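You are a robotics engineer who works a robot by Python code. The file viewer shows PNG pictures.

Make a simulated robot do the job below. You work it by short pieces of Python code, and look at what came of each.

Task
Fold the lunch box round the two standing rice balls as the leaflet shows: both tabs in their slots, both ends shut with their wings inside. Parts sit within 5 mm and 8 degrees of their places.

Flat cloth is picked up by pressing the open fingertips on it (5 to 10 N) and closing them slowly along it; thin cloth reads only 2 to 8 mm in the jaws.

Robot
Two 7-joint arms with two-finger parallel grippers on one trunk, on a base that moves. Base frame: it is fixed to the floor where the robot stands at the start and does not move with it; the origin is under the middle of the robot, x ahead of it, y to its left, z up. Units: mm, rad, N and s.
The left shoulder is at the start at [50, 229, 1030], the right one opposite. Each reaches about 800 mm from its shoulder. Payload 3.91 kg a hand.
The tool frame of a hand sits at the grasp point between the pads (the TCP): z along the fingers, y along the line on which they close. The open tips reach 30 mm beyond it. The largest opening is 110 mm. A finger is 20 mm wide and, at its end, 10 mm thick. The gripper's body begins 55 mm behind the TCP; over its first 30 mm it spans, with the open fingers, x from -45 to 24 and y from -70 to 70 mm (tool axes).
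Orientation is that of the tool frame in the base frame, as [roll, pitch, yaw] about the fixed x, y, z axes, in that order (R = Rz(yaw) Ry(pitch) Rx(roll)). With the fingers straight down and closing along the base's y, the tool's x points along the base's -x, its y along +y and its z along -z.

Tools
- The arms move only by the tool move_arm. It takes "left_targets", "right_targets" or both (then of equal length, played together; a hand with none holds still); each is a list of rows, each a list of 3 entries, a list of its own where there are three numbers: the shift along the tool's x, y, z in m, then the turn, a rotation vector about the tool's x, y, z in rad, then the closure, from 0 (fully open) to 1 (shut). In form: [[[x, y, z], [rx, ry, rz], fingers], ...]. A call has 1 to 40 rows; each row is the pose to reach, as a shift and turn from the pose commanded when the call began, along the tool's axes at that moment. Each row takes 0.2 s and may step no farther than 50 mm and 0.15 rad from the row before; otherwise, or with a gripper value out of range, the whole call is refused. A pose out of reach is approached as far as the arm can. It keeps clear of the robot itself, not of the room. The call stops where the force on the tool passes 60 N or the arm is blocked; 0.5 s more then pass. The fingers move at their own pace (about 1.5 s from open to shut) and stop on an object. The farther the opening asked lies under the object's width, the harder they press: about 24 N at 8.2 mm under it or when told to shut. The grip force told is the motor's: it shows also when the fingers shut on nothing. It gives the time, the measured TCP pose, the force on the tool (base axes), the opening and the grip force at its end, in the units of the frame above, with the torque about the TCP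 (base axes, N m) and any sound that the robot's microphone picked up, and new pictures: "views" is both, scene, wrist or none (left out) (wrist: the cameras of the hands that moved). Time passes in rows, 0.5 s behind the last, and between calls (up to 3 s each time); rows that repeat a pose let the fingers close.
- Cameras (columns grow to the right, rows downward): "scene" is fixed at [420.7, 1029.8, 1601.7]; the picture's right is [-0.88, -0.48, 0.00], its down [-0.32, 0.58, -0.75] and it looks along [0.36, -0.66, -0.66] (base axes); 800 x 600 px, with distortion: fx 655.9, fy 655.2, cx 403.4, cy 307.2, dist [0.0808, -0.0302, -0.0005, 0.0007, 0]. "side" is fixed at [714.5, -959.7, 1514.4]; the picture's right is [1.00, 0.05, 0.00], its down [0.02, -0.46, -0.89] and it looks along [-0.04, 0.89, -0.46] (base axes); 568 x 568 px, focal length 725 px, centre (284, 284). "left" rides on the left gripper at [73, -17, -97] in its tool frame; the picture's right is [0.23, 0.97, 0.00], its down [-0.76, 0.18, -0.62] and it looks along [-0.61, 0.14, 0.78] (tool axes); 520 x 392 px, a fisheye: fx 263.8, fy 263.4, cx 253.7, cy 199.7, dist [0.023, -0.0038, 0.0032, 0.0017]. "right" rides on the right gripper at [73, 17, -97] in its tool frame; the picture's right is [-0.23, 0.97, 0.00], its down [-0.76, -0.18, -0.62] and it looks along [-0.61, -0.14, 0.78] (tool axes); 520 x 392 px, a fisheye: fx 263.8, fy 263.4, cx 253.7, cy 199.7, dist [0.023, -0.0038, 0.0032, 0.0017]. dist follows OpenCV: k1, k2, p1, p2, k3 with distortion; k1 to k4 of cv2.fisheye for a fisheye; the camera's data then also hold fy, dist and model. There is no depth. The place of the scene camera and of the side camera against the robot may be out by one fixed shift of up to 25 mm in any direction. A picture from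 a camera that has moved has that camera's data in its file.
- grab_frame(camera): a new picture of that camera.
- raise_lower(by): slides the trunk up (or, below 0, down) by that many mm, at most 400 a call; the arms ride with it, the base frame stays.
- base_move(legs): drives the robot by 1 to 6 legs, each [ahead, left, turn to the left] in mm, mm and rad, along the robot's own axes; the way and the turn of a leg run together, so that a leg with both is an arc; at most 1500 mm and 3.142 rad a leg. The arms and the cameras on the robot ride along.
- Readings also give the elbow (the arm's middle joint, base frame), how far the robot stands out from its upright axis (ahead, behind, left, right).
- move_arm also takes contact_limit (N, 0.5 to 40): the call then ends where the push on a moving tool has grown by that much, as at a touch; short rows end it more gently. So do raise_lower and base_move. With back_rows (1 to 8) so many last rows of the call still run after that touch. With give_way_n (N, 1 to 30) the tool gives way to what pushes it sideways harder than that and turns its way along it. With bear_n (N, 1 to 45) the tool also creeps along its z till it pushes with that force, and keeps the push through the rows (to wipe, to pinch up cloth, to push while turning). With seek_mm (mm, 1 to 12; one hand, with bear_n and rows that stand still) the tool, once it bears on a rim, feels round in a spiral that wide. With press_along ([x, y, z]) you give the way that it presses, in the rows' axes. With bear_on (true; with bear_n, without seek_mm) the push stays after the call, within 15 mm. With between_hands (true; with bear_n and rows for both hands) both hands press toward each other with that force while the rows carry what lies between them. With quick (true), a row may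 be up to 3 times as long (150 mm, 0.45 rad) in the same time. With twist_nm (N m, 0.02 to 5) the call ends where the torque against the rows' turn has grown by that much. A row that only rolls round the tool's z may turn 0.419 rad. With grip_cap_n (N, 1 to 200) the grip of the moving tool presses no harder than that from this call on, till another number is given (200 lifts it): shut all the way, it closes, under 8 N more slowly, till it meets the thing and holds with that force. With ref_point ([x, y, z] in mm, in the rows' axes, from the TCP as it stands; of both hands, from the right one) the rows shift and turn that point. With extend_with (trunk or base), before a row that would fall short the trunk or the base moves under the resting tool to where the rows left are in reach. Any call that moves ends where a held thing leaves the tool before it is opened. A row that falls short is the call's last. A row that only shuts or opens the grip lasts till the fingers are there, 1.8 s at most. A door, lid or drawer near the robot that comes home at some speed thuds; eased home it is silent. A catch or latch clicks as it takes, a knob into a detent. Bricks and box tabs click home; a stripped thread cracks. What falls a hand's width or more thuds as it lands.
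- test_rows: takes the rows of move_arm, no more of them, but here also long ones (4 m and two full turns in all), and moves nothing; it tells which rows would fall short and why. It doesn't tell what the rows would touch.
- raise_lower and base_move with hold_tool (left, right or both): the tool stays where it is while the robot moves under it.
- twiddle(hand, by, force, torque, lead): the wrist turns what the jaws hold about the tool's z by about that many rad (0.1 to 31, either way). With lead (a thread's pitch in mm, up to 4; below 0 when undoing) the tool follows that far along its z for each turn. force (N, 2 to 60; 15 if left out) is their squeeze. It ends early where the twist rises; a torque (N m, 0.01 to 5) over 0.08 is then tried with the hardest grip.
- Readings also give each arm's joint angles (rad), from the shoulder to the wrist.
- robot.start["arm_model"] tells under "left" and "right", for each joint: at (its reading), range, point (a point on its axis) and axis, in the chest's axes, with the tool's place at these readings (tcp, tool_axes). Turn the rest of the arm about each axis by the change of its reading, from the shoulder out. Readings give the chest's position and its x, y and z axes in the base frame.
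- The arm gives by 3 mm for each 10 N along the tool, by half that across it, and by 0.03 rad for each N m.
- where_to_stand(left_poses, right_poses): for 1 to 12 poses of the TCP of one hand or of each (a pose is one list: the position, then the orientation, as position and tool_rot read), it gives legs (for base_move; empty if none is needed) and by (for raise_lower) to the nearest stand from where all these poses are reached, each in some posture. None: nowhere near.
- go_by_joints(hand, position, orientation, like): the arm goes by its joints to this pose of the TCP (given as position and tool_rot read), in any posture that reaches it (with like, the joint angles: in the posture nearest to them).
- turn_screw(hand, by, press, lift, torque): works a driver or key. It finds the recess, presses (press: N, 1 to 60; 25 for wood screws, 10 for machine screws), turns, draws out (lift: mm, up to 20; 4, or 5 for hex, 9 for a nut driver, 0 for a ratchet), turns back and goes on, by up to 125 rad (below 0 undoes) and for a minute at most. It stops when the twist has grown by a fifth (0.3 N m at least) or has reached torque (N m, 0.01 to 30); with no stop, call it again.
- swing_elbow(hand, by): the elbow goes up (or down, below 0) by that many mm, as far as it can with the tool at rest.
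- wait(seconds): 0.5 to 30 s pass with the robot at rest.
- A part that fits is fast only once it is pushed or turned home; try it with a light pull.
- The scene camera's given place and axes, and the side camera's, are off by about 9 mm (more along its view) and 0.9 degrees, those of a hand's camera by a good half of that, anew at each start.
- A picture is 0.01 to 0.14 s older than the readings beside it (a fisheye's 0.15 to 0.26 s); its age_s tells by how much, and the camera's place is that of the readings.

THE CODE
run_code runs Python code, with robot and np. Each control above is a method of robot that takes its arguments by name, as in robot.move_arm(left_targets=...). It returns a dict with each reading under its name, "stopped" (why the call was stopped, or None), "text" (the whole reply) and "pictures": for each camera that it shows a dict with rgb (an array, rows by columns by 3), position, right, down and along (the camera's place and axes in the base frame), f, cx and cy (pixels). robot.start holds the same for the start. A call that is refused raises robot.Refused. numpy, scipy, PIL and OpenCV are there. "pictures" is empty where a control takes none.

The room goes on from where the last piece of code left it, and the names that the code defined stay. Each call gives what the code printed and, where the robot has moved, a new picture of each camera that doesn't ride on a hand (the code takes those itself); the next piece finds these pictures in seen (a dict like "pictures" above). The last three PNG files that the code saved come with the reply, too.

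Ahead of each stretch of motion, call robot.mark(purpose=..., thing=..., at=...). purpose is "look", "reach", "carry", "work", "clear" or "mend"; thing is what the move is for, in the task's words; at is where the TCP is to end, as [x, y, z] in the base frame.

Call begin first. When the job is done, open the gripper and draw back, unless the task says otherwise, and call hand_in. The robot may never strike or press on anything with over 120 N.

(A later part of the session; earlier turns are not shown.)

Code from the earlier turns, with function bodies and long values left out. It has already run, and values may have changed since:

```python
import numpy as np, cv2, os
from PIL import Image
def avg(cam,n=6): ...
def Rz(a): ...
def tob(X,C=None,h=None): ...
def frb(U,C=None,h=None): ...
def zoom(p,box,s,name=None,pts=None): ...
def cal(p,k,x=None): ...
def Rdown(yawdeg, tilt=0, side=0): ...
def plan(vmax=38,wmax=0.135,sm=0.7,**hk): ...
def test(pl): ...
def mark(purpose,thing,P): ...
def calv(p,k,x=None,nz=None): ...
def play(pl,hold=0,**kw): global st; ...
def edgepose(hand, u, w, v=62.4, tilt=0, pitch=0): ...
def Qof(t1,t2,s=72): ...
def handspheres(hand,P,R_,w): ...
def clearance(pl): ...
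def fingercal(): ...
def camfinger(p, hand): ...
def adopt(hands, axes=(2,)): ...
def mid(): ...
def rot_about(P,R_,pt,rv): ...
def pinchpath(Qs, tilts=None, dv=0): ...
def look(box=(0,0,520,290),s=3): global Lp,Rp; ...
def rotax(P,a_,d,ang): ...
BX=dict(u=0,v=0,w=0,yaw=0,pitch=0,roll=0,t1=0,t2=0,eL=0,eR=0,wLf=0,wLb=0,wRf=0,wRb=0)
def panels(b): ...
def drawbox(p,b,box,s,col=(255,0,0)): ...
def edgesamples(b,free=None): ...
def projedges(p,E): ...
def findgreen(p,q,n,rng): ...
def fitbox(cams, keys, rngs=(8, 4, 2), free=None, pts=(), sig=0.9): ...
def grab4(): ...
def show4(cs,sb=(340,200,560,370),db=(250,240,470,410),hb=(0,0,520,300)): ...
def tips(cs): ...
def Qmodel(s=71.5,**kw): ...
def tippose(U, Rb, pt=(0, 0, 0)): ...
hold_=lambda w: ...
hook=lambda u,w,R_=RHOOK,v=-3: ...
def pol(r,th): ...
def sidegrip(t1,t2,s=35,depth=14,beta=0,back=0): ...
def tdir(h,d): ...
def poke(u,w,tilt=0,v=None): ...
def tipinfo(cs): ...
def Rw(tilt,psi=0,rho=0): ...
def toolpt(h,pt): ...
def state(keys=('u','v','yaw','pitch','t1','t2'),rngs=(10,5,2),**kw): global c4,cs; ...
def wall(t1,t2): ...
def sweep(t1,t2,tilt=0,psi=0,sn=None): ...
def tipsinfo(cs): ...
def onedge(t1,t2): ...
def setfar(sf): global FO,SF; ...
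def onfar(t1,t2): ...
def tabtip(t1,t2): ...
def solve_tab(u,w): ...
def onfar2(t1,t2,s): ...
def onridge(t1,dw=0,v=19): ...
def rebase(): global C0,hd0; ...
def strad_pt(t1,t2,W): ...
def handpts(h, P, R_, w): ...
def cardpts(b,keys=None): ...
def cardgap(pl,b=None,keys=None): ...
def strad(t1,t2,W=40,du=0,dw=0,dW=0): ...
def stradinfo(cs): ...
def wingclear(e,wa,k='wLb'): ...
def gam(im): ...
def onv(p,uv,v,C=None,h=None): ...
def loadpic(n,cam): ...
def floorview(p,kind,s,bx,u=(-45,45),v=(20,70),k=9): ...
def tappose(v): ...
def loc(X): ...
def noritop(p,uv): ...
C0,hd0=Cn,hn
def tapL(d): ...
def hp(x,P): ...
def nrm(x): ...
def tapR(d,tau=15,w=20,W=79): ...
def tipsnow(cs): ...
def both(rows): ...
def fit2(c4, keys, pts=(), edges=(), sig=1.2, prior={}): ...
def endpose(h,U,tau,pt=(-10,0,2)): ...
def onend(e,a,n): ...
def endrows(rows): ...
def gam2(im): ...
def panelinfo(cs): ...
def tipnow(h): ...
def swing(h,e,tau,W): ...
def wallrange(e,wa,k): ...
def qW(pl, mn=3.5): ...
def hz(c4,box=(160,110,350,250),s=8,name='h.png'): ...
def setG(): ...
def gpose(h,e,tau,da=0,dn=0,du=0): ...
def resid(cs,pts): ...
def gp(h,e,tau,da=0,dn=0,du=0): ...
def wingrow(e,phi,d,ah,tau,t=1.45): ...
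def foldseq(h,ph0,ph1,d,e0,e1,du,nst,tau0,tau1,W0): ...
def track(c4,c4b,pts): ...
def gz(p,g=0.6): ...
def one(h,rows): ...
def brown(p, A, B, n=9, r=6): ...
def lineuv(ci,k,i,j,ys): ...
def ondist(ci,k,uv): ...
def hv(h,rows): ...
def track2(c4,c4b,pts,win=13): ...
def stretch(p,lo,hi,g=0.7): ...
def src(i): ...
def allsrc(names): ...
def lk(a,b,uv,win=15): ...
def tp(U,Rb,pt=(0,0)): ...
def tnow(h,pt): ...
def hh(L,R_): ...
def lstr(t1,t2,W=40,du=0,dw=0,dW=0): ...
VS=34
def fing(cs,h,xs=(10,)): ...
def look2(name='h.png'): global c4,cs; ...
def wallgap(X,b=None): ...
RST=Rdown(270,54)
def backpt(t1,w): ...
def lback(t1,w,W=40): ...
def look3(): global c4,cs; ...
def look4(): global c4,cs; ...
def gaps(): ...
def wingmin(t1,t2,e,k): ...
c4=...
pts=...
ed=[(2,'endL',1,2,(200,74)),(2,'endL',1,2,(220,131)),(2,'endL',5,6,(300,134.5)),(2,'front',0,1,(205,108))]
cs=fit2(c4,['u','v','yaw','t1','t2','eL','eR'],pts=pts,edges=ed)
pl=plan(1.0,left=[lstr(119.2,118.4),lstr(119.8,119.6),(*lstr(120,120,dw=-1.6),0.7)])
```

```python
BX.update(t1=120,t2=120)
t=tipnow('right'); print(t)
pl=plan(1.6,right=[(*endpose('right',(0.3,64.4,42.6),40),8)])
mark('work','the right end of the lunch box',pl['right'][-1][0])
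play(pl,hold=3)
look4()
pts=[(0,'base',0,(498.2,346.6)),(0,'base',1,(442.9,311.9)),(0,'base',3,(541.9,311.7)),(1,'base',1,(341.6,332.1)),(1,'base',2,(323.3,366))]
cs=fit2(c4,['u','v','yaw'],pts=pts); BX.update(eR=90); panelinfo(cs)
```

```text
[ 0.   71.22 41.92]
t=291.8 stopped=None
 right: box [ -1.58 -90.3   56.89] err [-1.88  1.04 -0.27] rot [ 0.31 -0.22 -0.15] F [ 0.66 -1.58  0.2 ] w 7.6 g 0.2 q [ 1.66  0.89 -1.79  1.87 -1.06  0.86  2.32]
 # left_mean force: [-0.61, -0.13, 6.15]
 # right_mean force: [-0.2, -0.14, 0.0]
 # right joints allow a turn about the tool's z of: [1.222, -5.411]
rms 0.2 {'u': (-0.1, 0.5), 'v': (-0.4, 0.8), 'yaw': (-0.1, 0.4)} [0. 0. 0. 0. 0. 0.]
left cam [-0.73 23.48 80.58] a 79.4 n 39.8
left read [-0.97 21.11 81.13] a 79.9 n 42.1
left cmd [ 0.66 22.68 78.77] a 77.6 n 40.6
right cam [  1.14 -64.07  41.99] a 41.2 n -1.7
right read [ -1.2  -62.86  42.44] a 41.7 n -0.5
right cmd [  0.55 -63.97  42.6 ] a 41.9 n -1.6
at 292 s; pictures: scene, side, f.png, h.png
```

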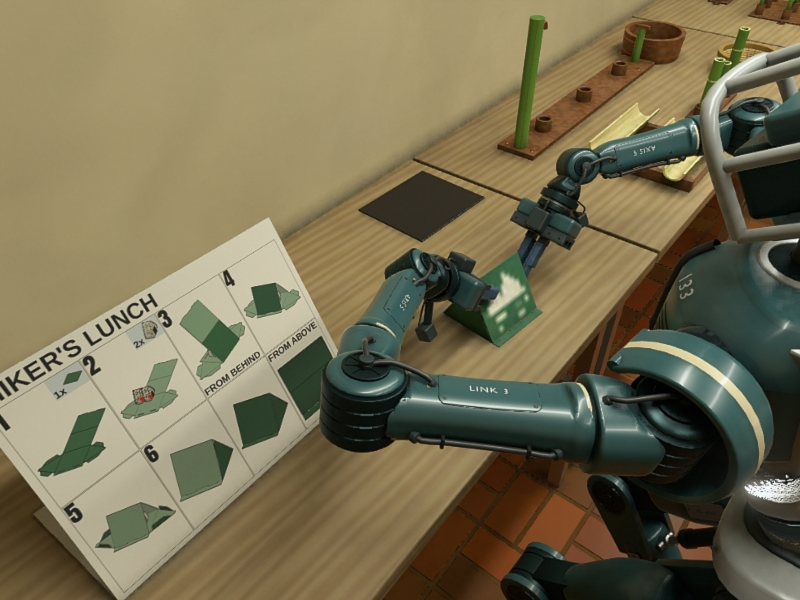

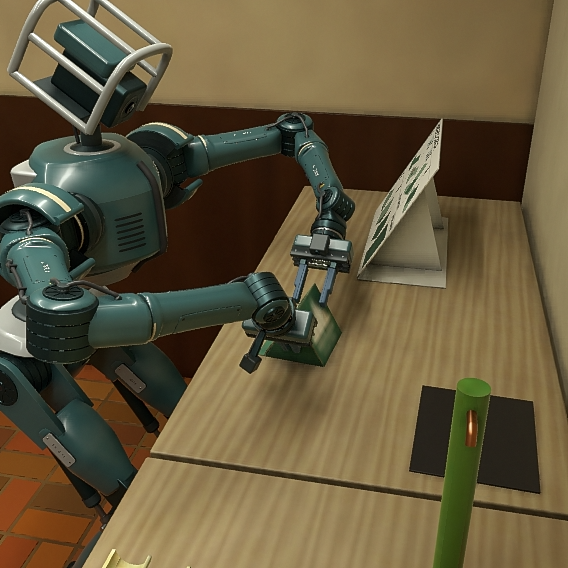

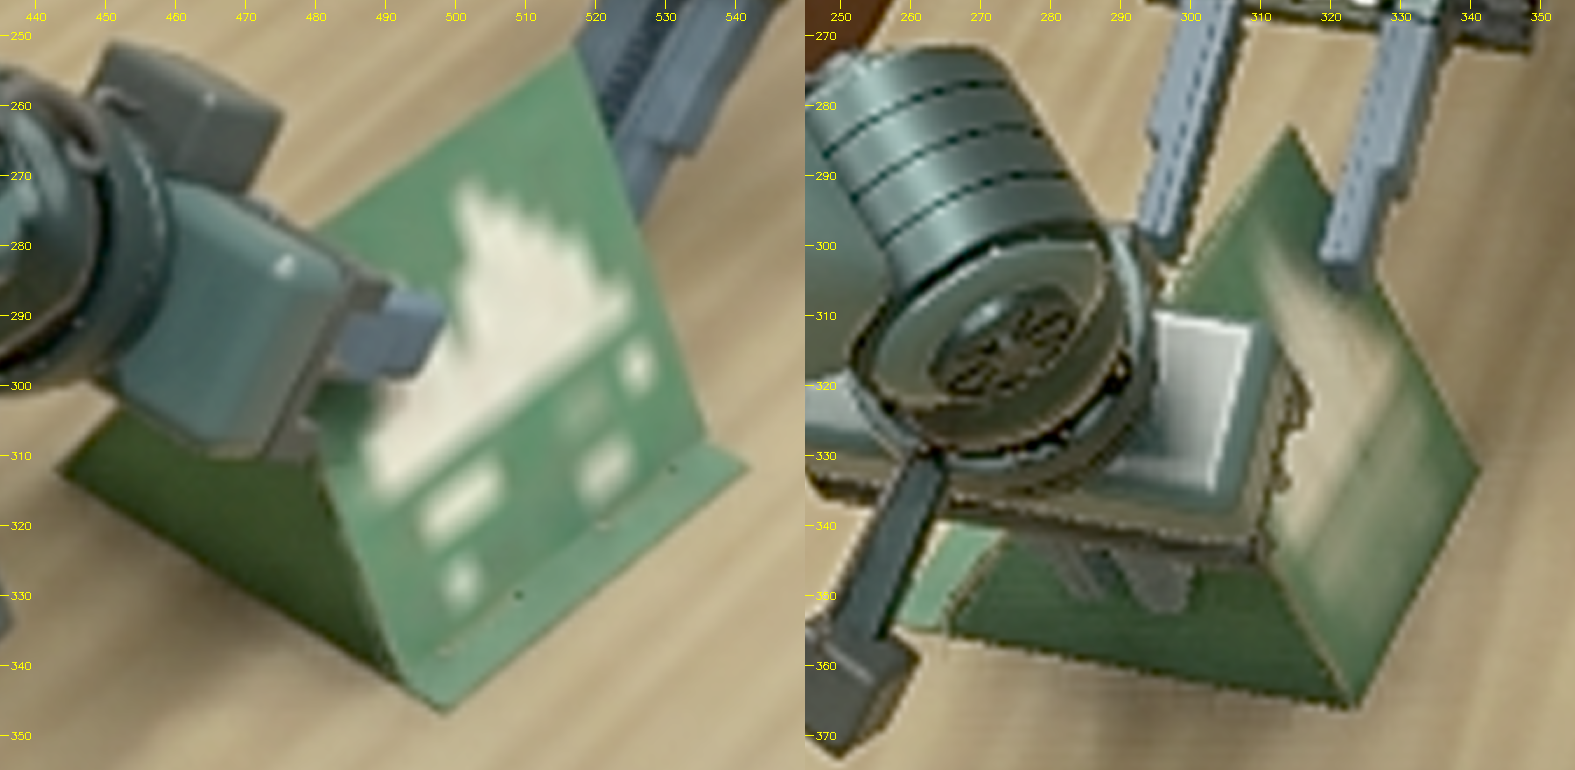

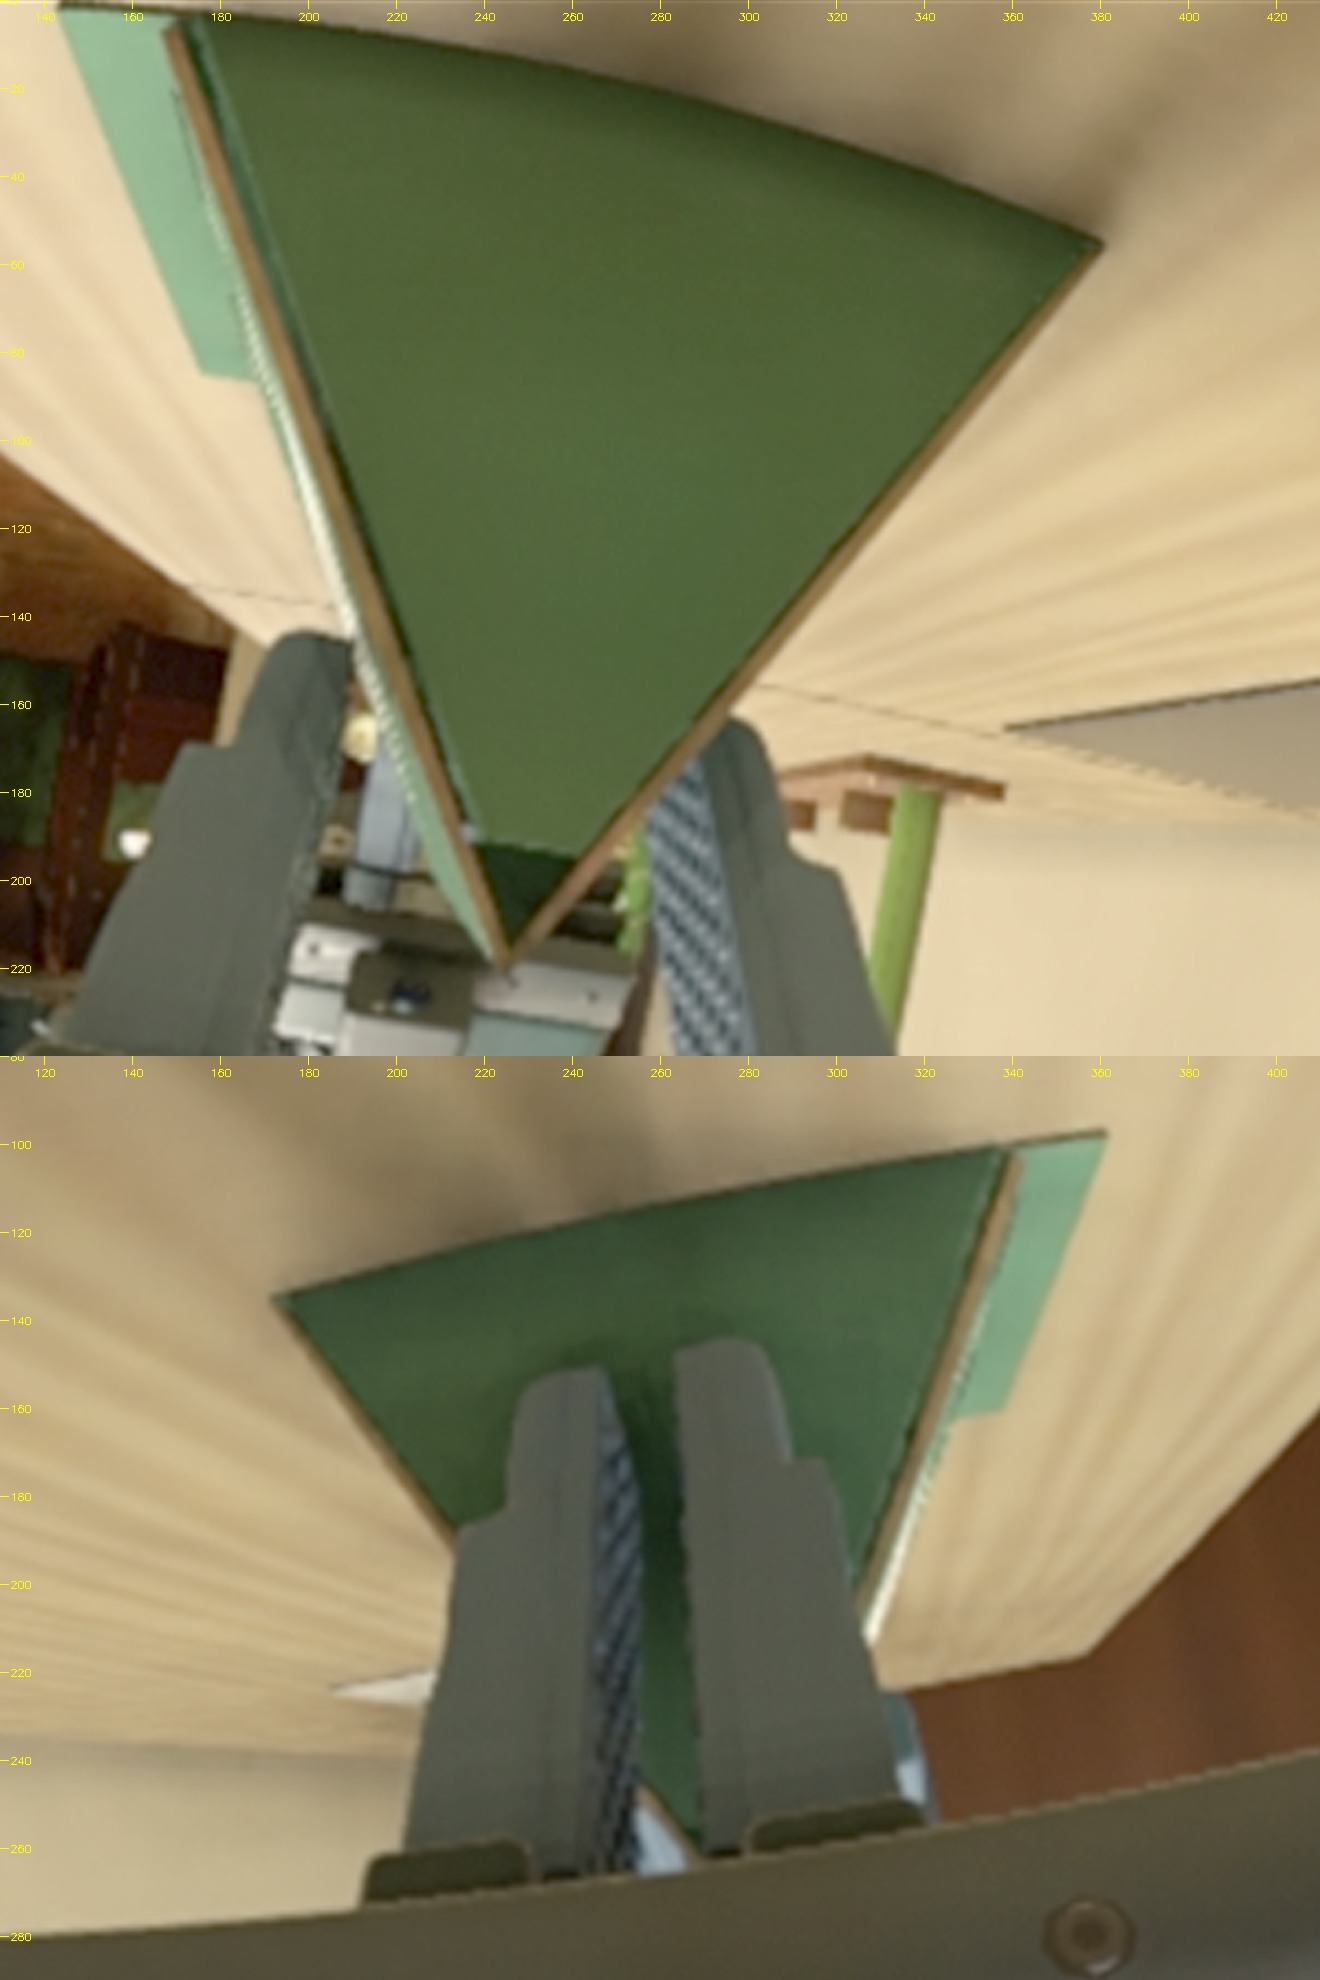

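```python
BX.update(u=0.,v=0.,yaw=0.,eL=90,eR=90,wLf=90,wLb=90,wRf=90,wRb=90)
l0=tnow('left',(10,0)); print(l0,tipnow('right'))
kl=[(*tp([0.5,VS+0.5,l0[2]+6],RST,(10,0)),40,0.16),(*tp([0.5,VS+14,92],RST,(10,0)),56,0.6),(*tp([-8,85,118],Rdown(268,48),(10,0)),84),(*tp([-50,140,135],Rdown(262,40),(10,0)),110)]
kr=[(*endpose('right',(0.3,70,43),40),8,0.16),(*endpose('right',(0,92,56),40),36,0.6),(*endpose('right',(-14,116,90),40),76),(*tp([-50,-145,135],Rdown(-262,40),(10,0)),110)]
pl=qW(plan(28,left=kl,right=kr))
print([round(float(x[2])) for x in pl['left']],[round(float(x[2])) for x in pl['right']])
test(pl); o=clearance(pl); cardgap(pl)
if o[:,1].min()>40:
    mark('clear','the lunch box',pl['left'][-1][0])
    play(pl,hold=2)
    c4=[('scene',calv(avg('scene',6),'scene')),('side',calv(avg('side',6),'side')),('left',cal(avg('left',6),'left')),('right',cal(avg('right',6),'right'))]; cs=[c[1] for c in c4]
    Image.fromarray(np.hstack([zoom(gz(cs[0],0.6),(435,245,550,355),7),zoom(gz(cs[1],0.6),(245,265,355,375),7)])).save('f.png')
    Image.fromarray(np.vstack([zoom(gz(cs[2],0.55),(100,0,450,230),4),zoom(gz(cs[3],0.6),(70,0,420,230),4)])).save('h.png')
```

```text
[ 0.6  34.   62.59] [ 0.3 64.4 42.6]
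[40, 40, 40, 52, 62, 76, 88, 97, 106, 110, 110] [8, 8, 18, 33, 48, 63, 78, 91, 104, 110, 110]
11 rows: every row is in reach
hand-hand 98.0 0 leaflet 109.0 0 table 57.0 q {'left': array([ 2.04,  1.04, -1.9 ,  1.97, -0.78,  1.1 ,  2.19]), 'right': array([ 1.84,  1.1 , -1.66,  1.95, -0.85,  1.22,  2.2 ])}
left card gap [ 1.  1.  3.  9. 19. 27. 38. 49. 59. 69. 75.]
right card gap [ 4.  5. 11. 20. 30. 40. 50. 58. 64. 73. 78.]
t=294.7 stopped=None
 left: box [-50.32 149.73 162.89] err [-1.94 -1.78  0.48] rot [-0.42 -0.05  0.16] F [-0.59  0.25 -0.5 ] w 110.1 g 0.1 q [ 2.04  1.04 -1.89  1.99 -0.79  1.09  2.2 ]
 right: box [ -50.53 -157.9   162.89] err [-2.15 -1.39  0.48] rot [ 0.5  -0.16  0.14] F [0.76 0.63 0.  ] w 109.6 g 0.1 q [ 1.83  1.12 -1.64  1.97 -0.86  1.22  2.22]
 # left_mean force: [0.03, -0.16, -0.09]
 # right_mean force: [0.15, -0.26, 0.04]
 # left joints allow a turn about the tool's z of: [5.411, -1.222]
 # right joints allow a turn about the tool's z of: [0.873, -5.411]
at 295 s; pictures: scene, side, f.png, h.png
```

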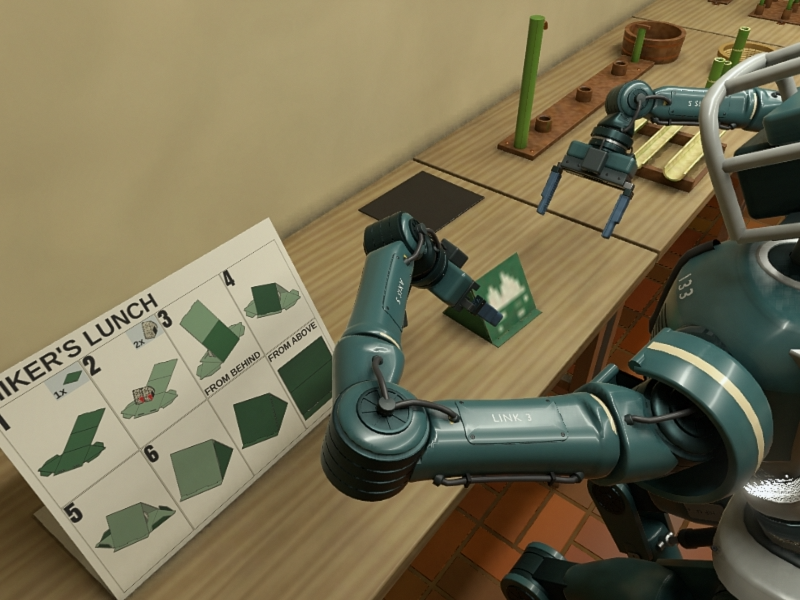

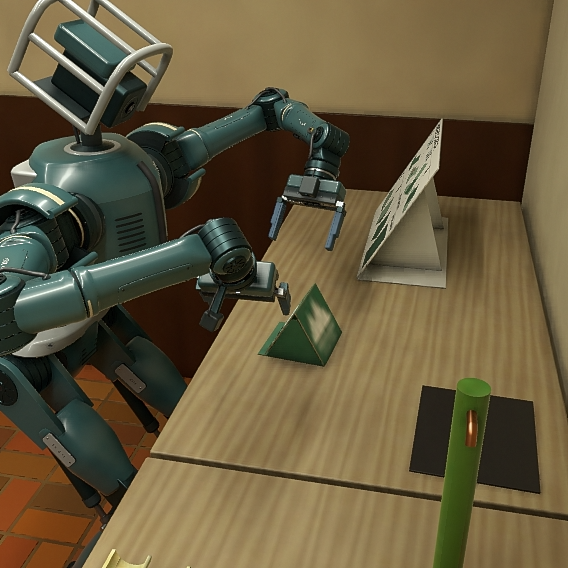

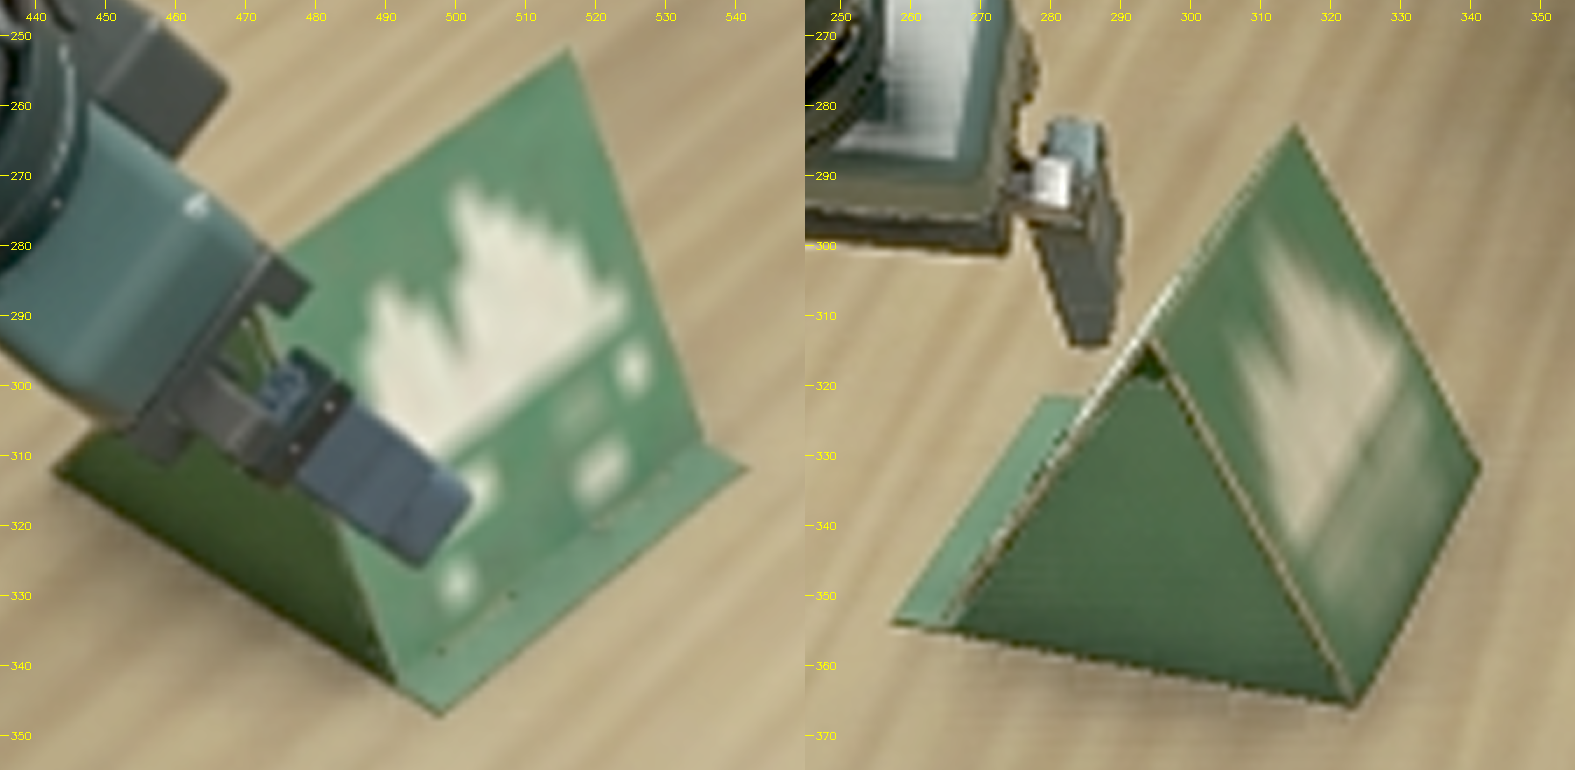

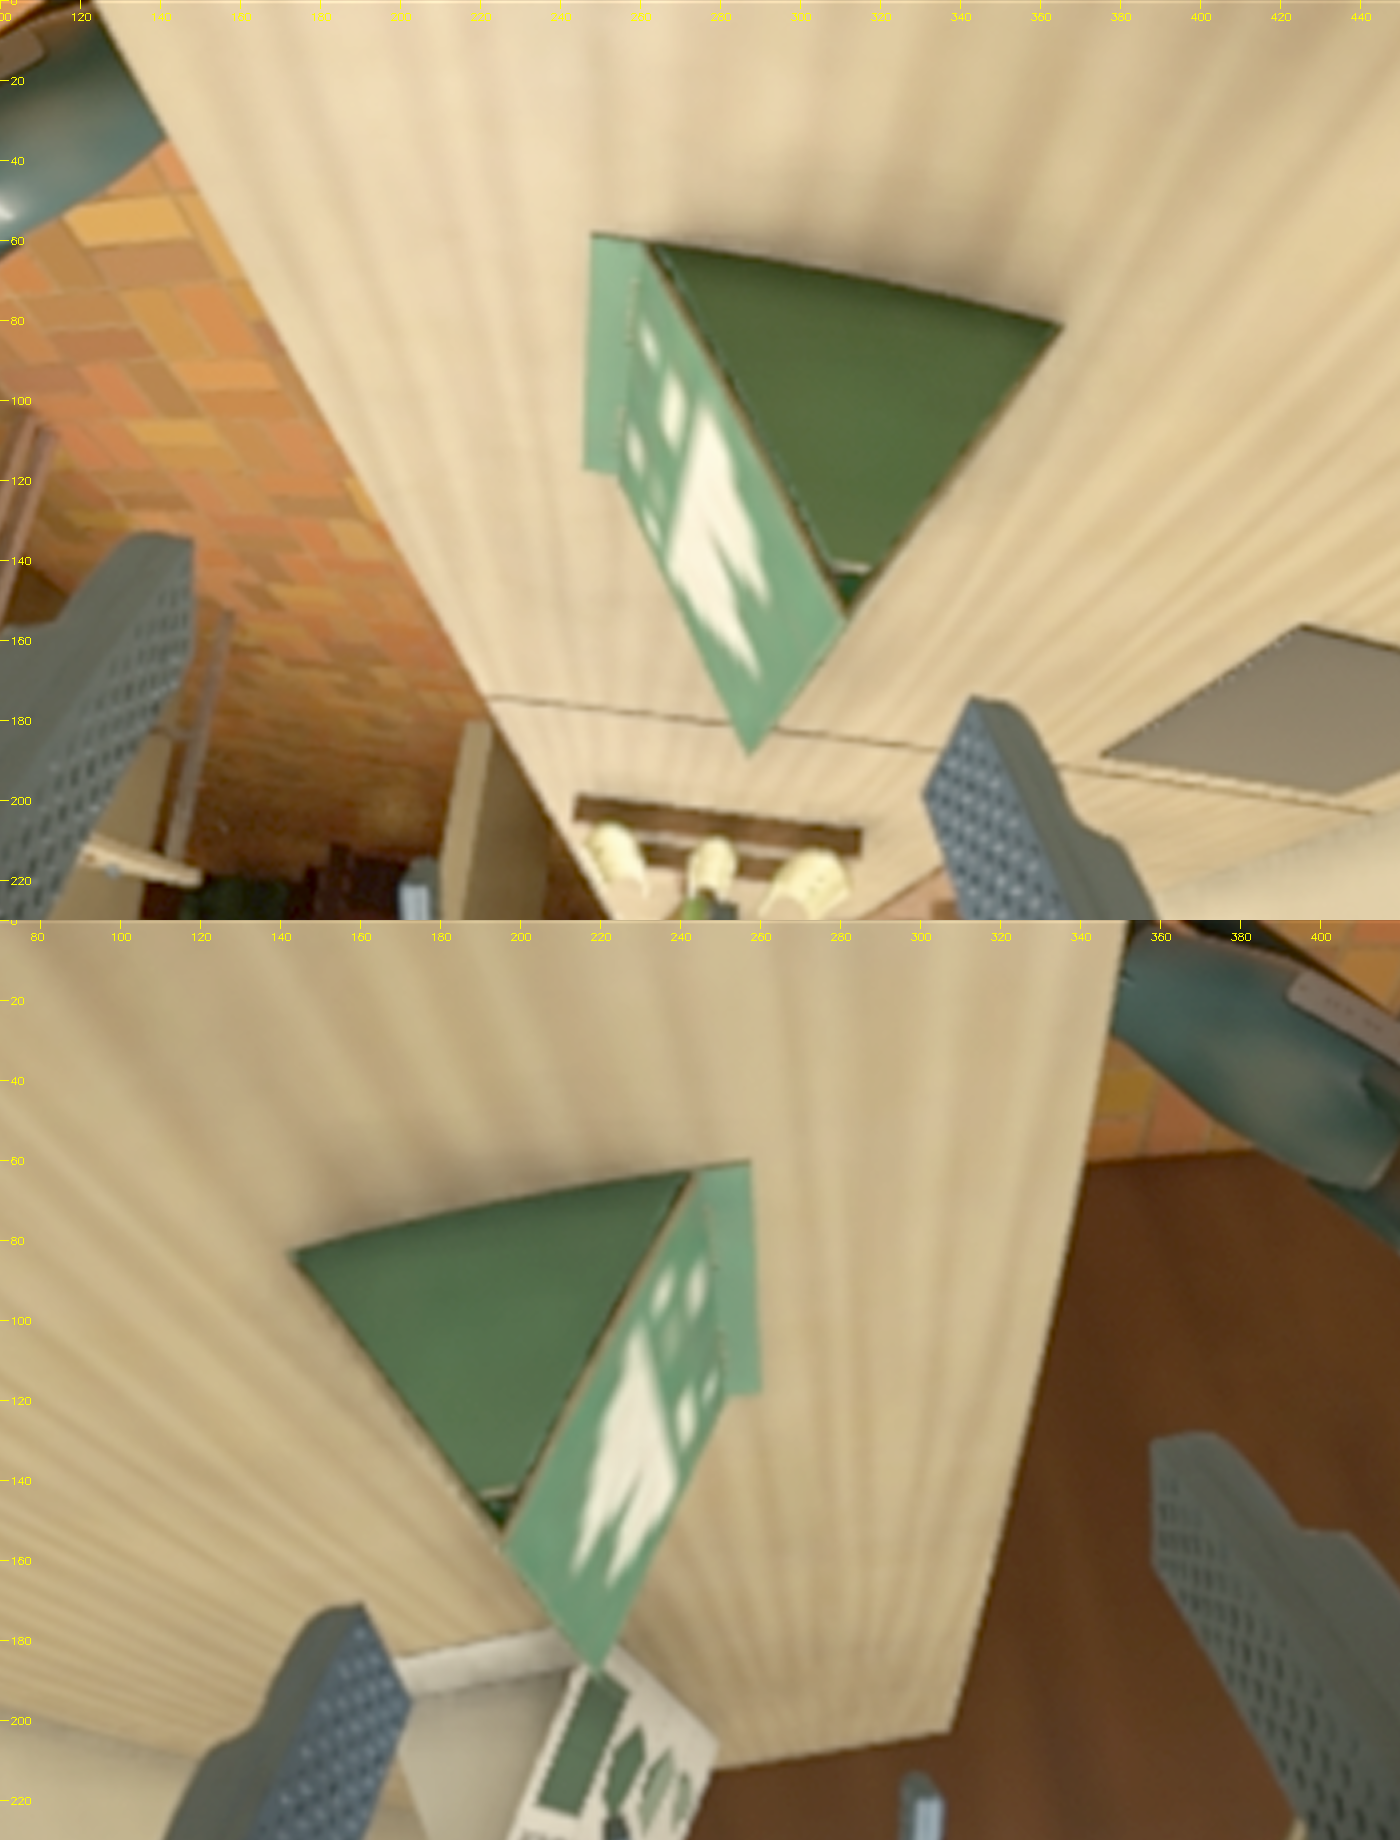

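```python
pts=[(0,'base',0,(497.8,347.2)),(0,'base',1,(442.3,312)),(0,'base',3,(541.8,311.8)),(0,'back',2,(516,251.6)),(0,'front',10,(535.5,308)),
 (1,'base',1,(341.7,331.5)),(1,'base',2,(323.3,366)),(1,'base',3,(257,354)),(1,'back',1,(314.8,282.7)),(1,'back',2,(293.6,313)),(1,'endR',3,(291.3,319.3)),(1,'endR',4,(296.2,319.9)),
 (2,'base',0,(247.7,58.2)),(2,'base',1,(365.5,81.2)),(2,'base',3,(245.5,117)),(2,'back',2,(287.3,188.7)),(2,'back',1,(311.7,154.5)),(2,'endL',3,(308,141)),(2,'endL',4,(317.3,142.3)),(2,'front',1,(260.5,61.5)),
 (3,'base',2,(142,82.5)),(3,'base',3,(257.5,60)),(3,'base',0,(260.3,118)),(3,'back',2,(195.3,156.5)),(3,'endR',4,(190,143.8)),(3,'endR',3,(198.8,142.3)),(3,'front',10,(244.3,63.3))]
cs=fit2(c4,['u','v','yaw','t1','t2','eL','eR'],pts=pts); resid(cs,pts); gaps()
Image.fromarray(np.hstack([zoom(gz(cs[2],0.55),(285,120,335,170),15),zoom(gz(cs[3],0.6),(172,120,222,170),15)])).save('h.png')
p0=robot.start['pictures']
Image.fromarray(np.vstack([np.hstack([p0['scene']['rgb'],cs[0]['rgb']]),np.hstack([cv2.resize(p0['side']['rgb'],(800,800)),cv2.resize(cs[1]['rgb'],(800,800))])]).astype(np.uint8)).save('f.png') if 'side' in p0 else Image.fromarray(np.hstack([p0['scene']['rgb'],cs[0]['rgb']]).astype(np.uint8)).save('f.png')
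print(frb([BX['u'],BX['v'],0]),np.degrees(hd0)+BX['yaw'])
```

```text
rms 0.44 {'u': (-0.3, 0.4), 'v': (0.7, 0.5), 'yaw': (-0.1, 0.2), 't1': (119.8, 0.2), 't2': (119.2, 0.3), 'eL': (89.2, 0.7), 'eR': (89.6, 0.7)} [-0.1   0.21  0.9   0.21  0.46  0.62]
[(0, 'base', 0, [0.0, 0.3]), (0, 'base', 1, [-0.1, 0.4]), (0, 'base', 3, [0.2, 0.3]), (0, 'back', 2, [0.1, 0.4]), (0, 'front', 10, [0.1, -0.4]), (1, 'base', 1, [-0.1, 0.7]), (1, 'base', 2, [0.4, 0.3]), (1, 'base', 3, [-0.3, -0.1]), (1, 'back', 1, [0.2, 0.1]), (1, 'back', 2, [0.8, 0.5]), (1, 'endR', 3, [-0.2, -0.3]), (1, 'endR', 4, [0.5, 0.0]), (2, 'base', 0, [-0.1, 0.2]), (2, 'base', 1, [0.2, 0.4]), (2, 'base', 3, [-0.2, 0.2]), (2, 'back', 2, [0.2, -0.0]), (2, 'back', 1, [-0.2, -0.5]), (2, 'endL', 3, [-1.6, -0.5]), (2, 'endL', 4, [0.2, 0.3]), (2, 'front', 1, [0.6, 0.0]), (3, 'base', 2, [-0.4, 0.6]), (3, 'base', 3, [0.5, 0.5]), (3, 'base', 0, [0.0, -0.1]), (3, 'back', 2, [-0.3, -1.6]), (3, 'endR', 4, [-0.8, 0.1]), (3, 'endR', 3, [1.4, -0.4]), (3, 'front', 10, [0.3, 0.3])]
ridge [ 0.68 62.4  96.69] foot [-55.82  62.4    2.66] tab [-56.85  43.5    0.95] endL tip [-5.1  63.61 85.24]
gap endL [2.27 0.75 0.19] wing [ 1.52  1.25  0.33 -0.  ]
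[699.39 177.48 802.41] -16.022912382989194
at 295 s; pictures: h.png, f.png
```

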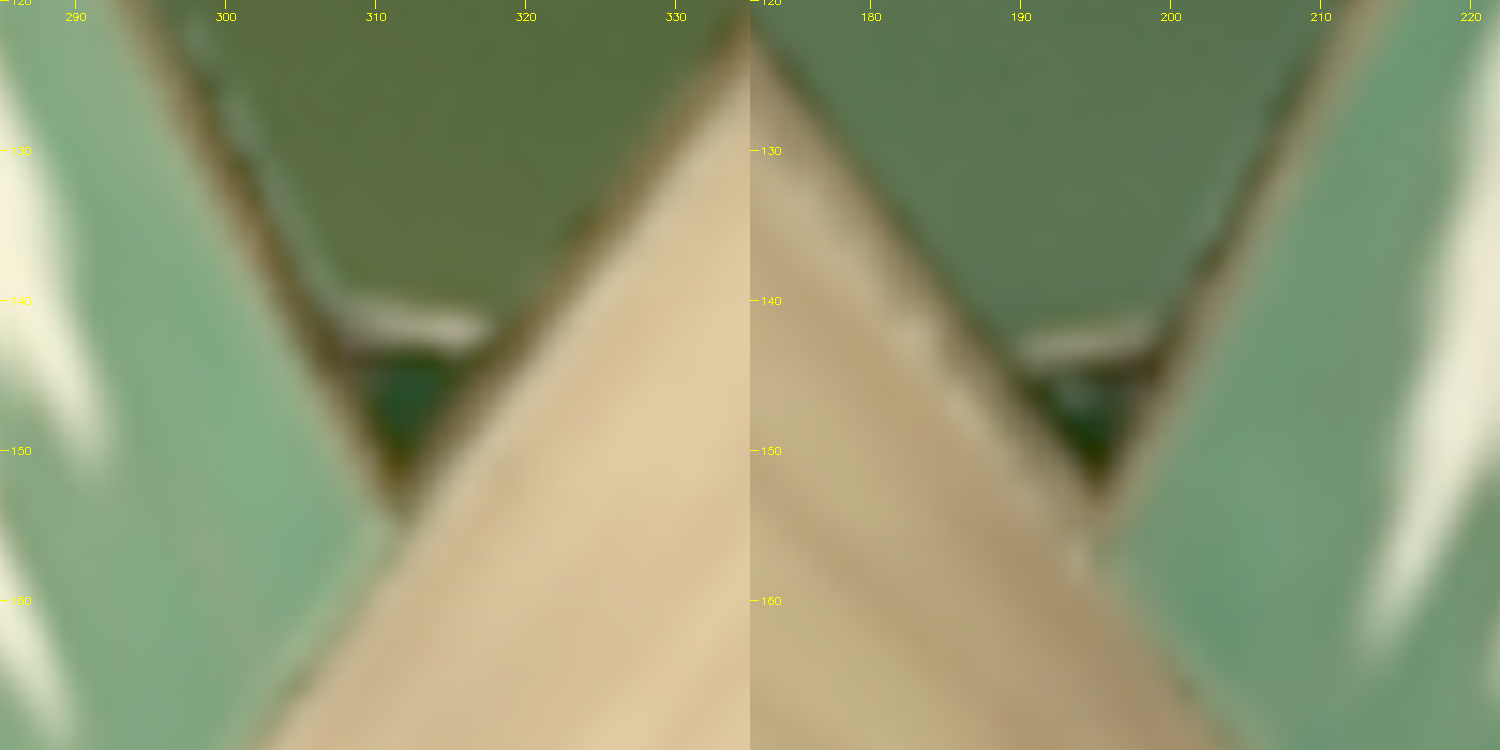

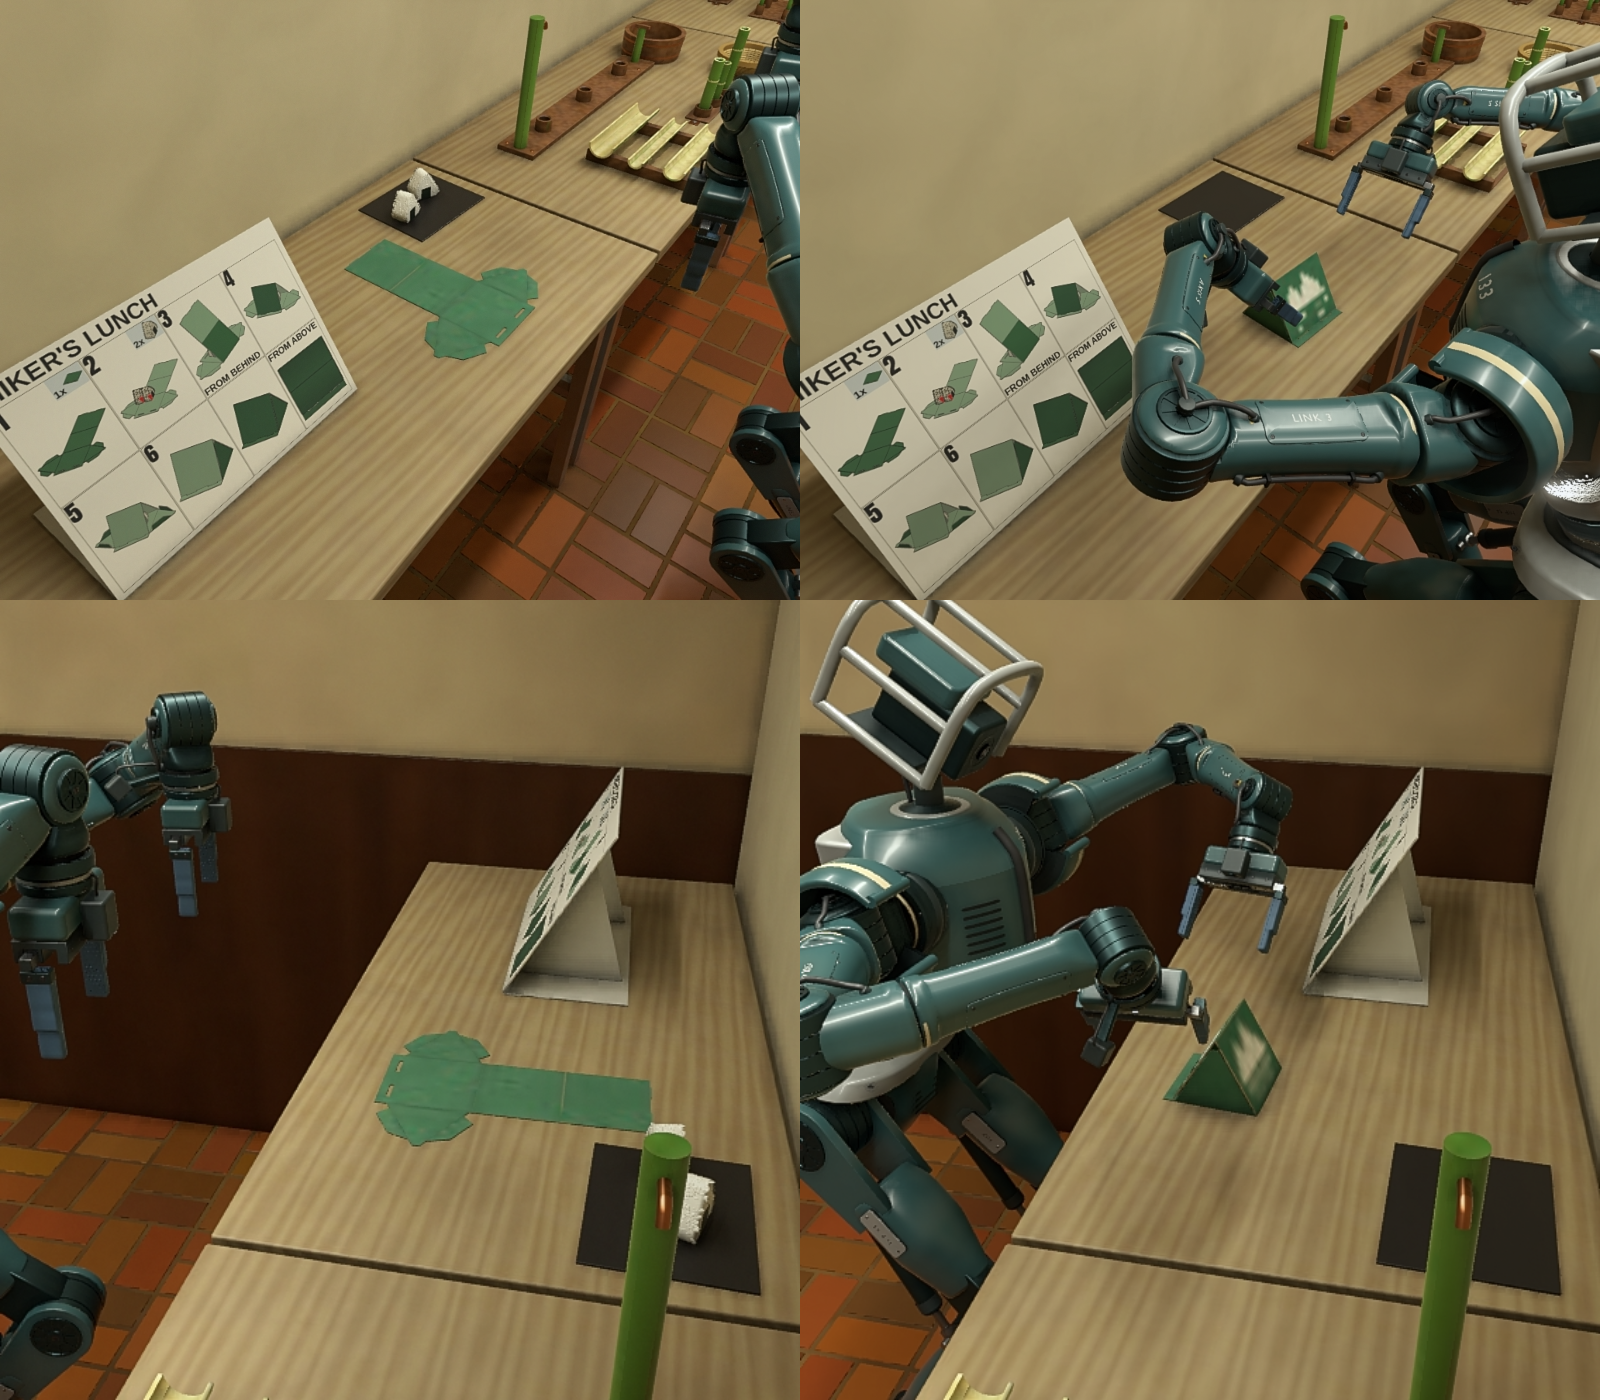

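Request:
hand_in()

```text
Handed in.
```

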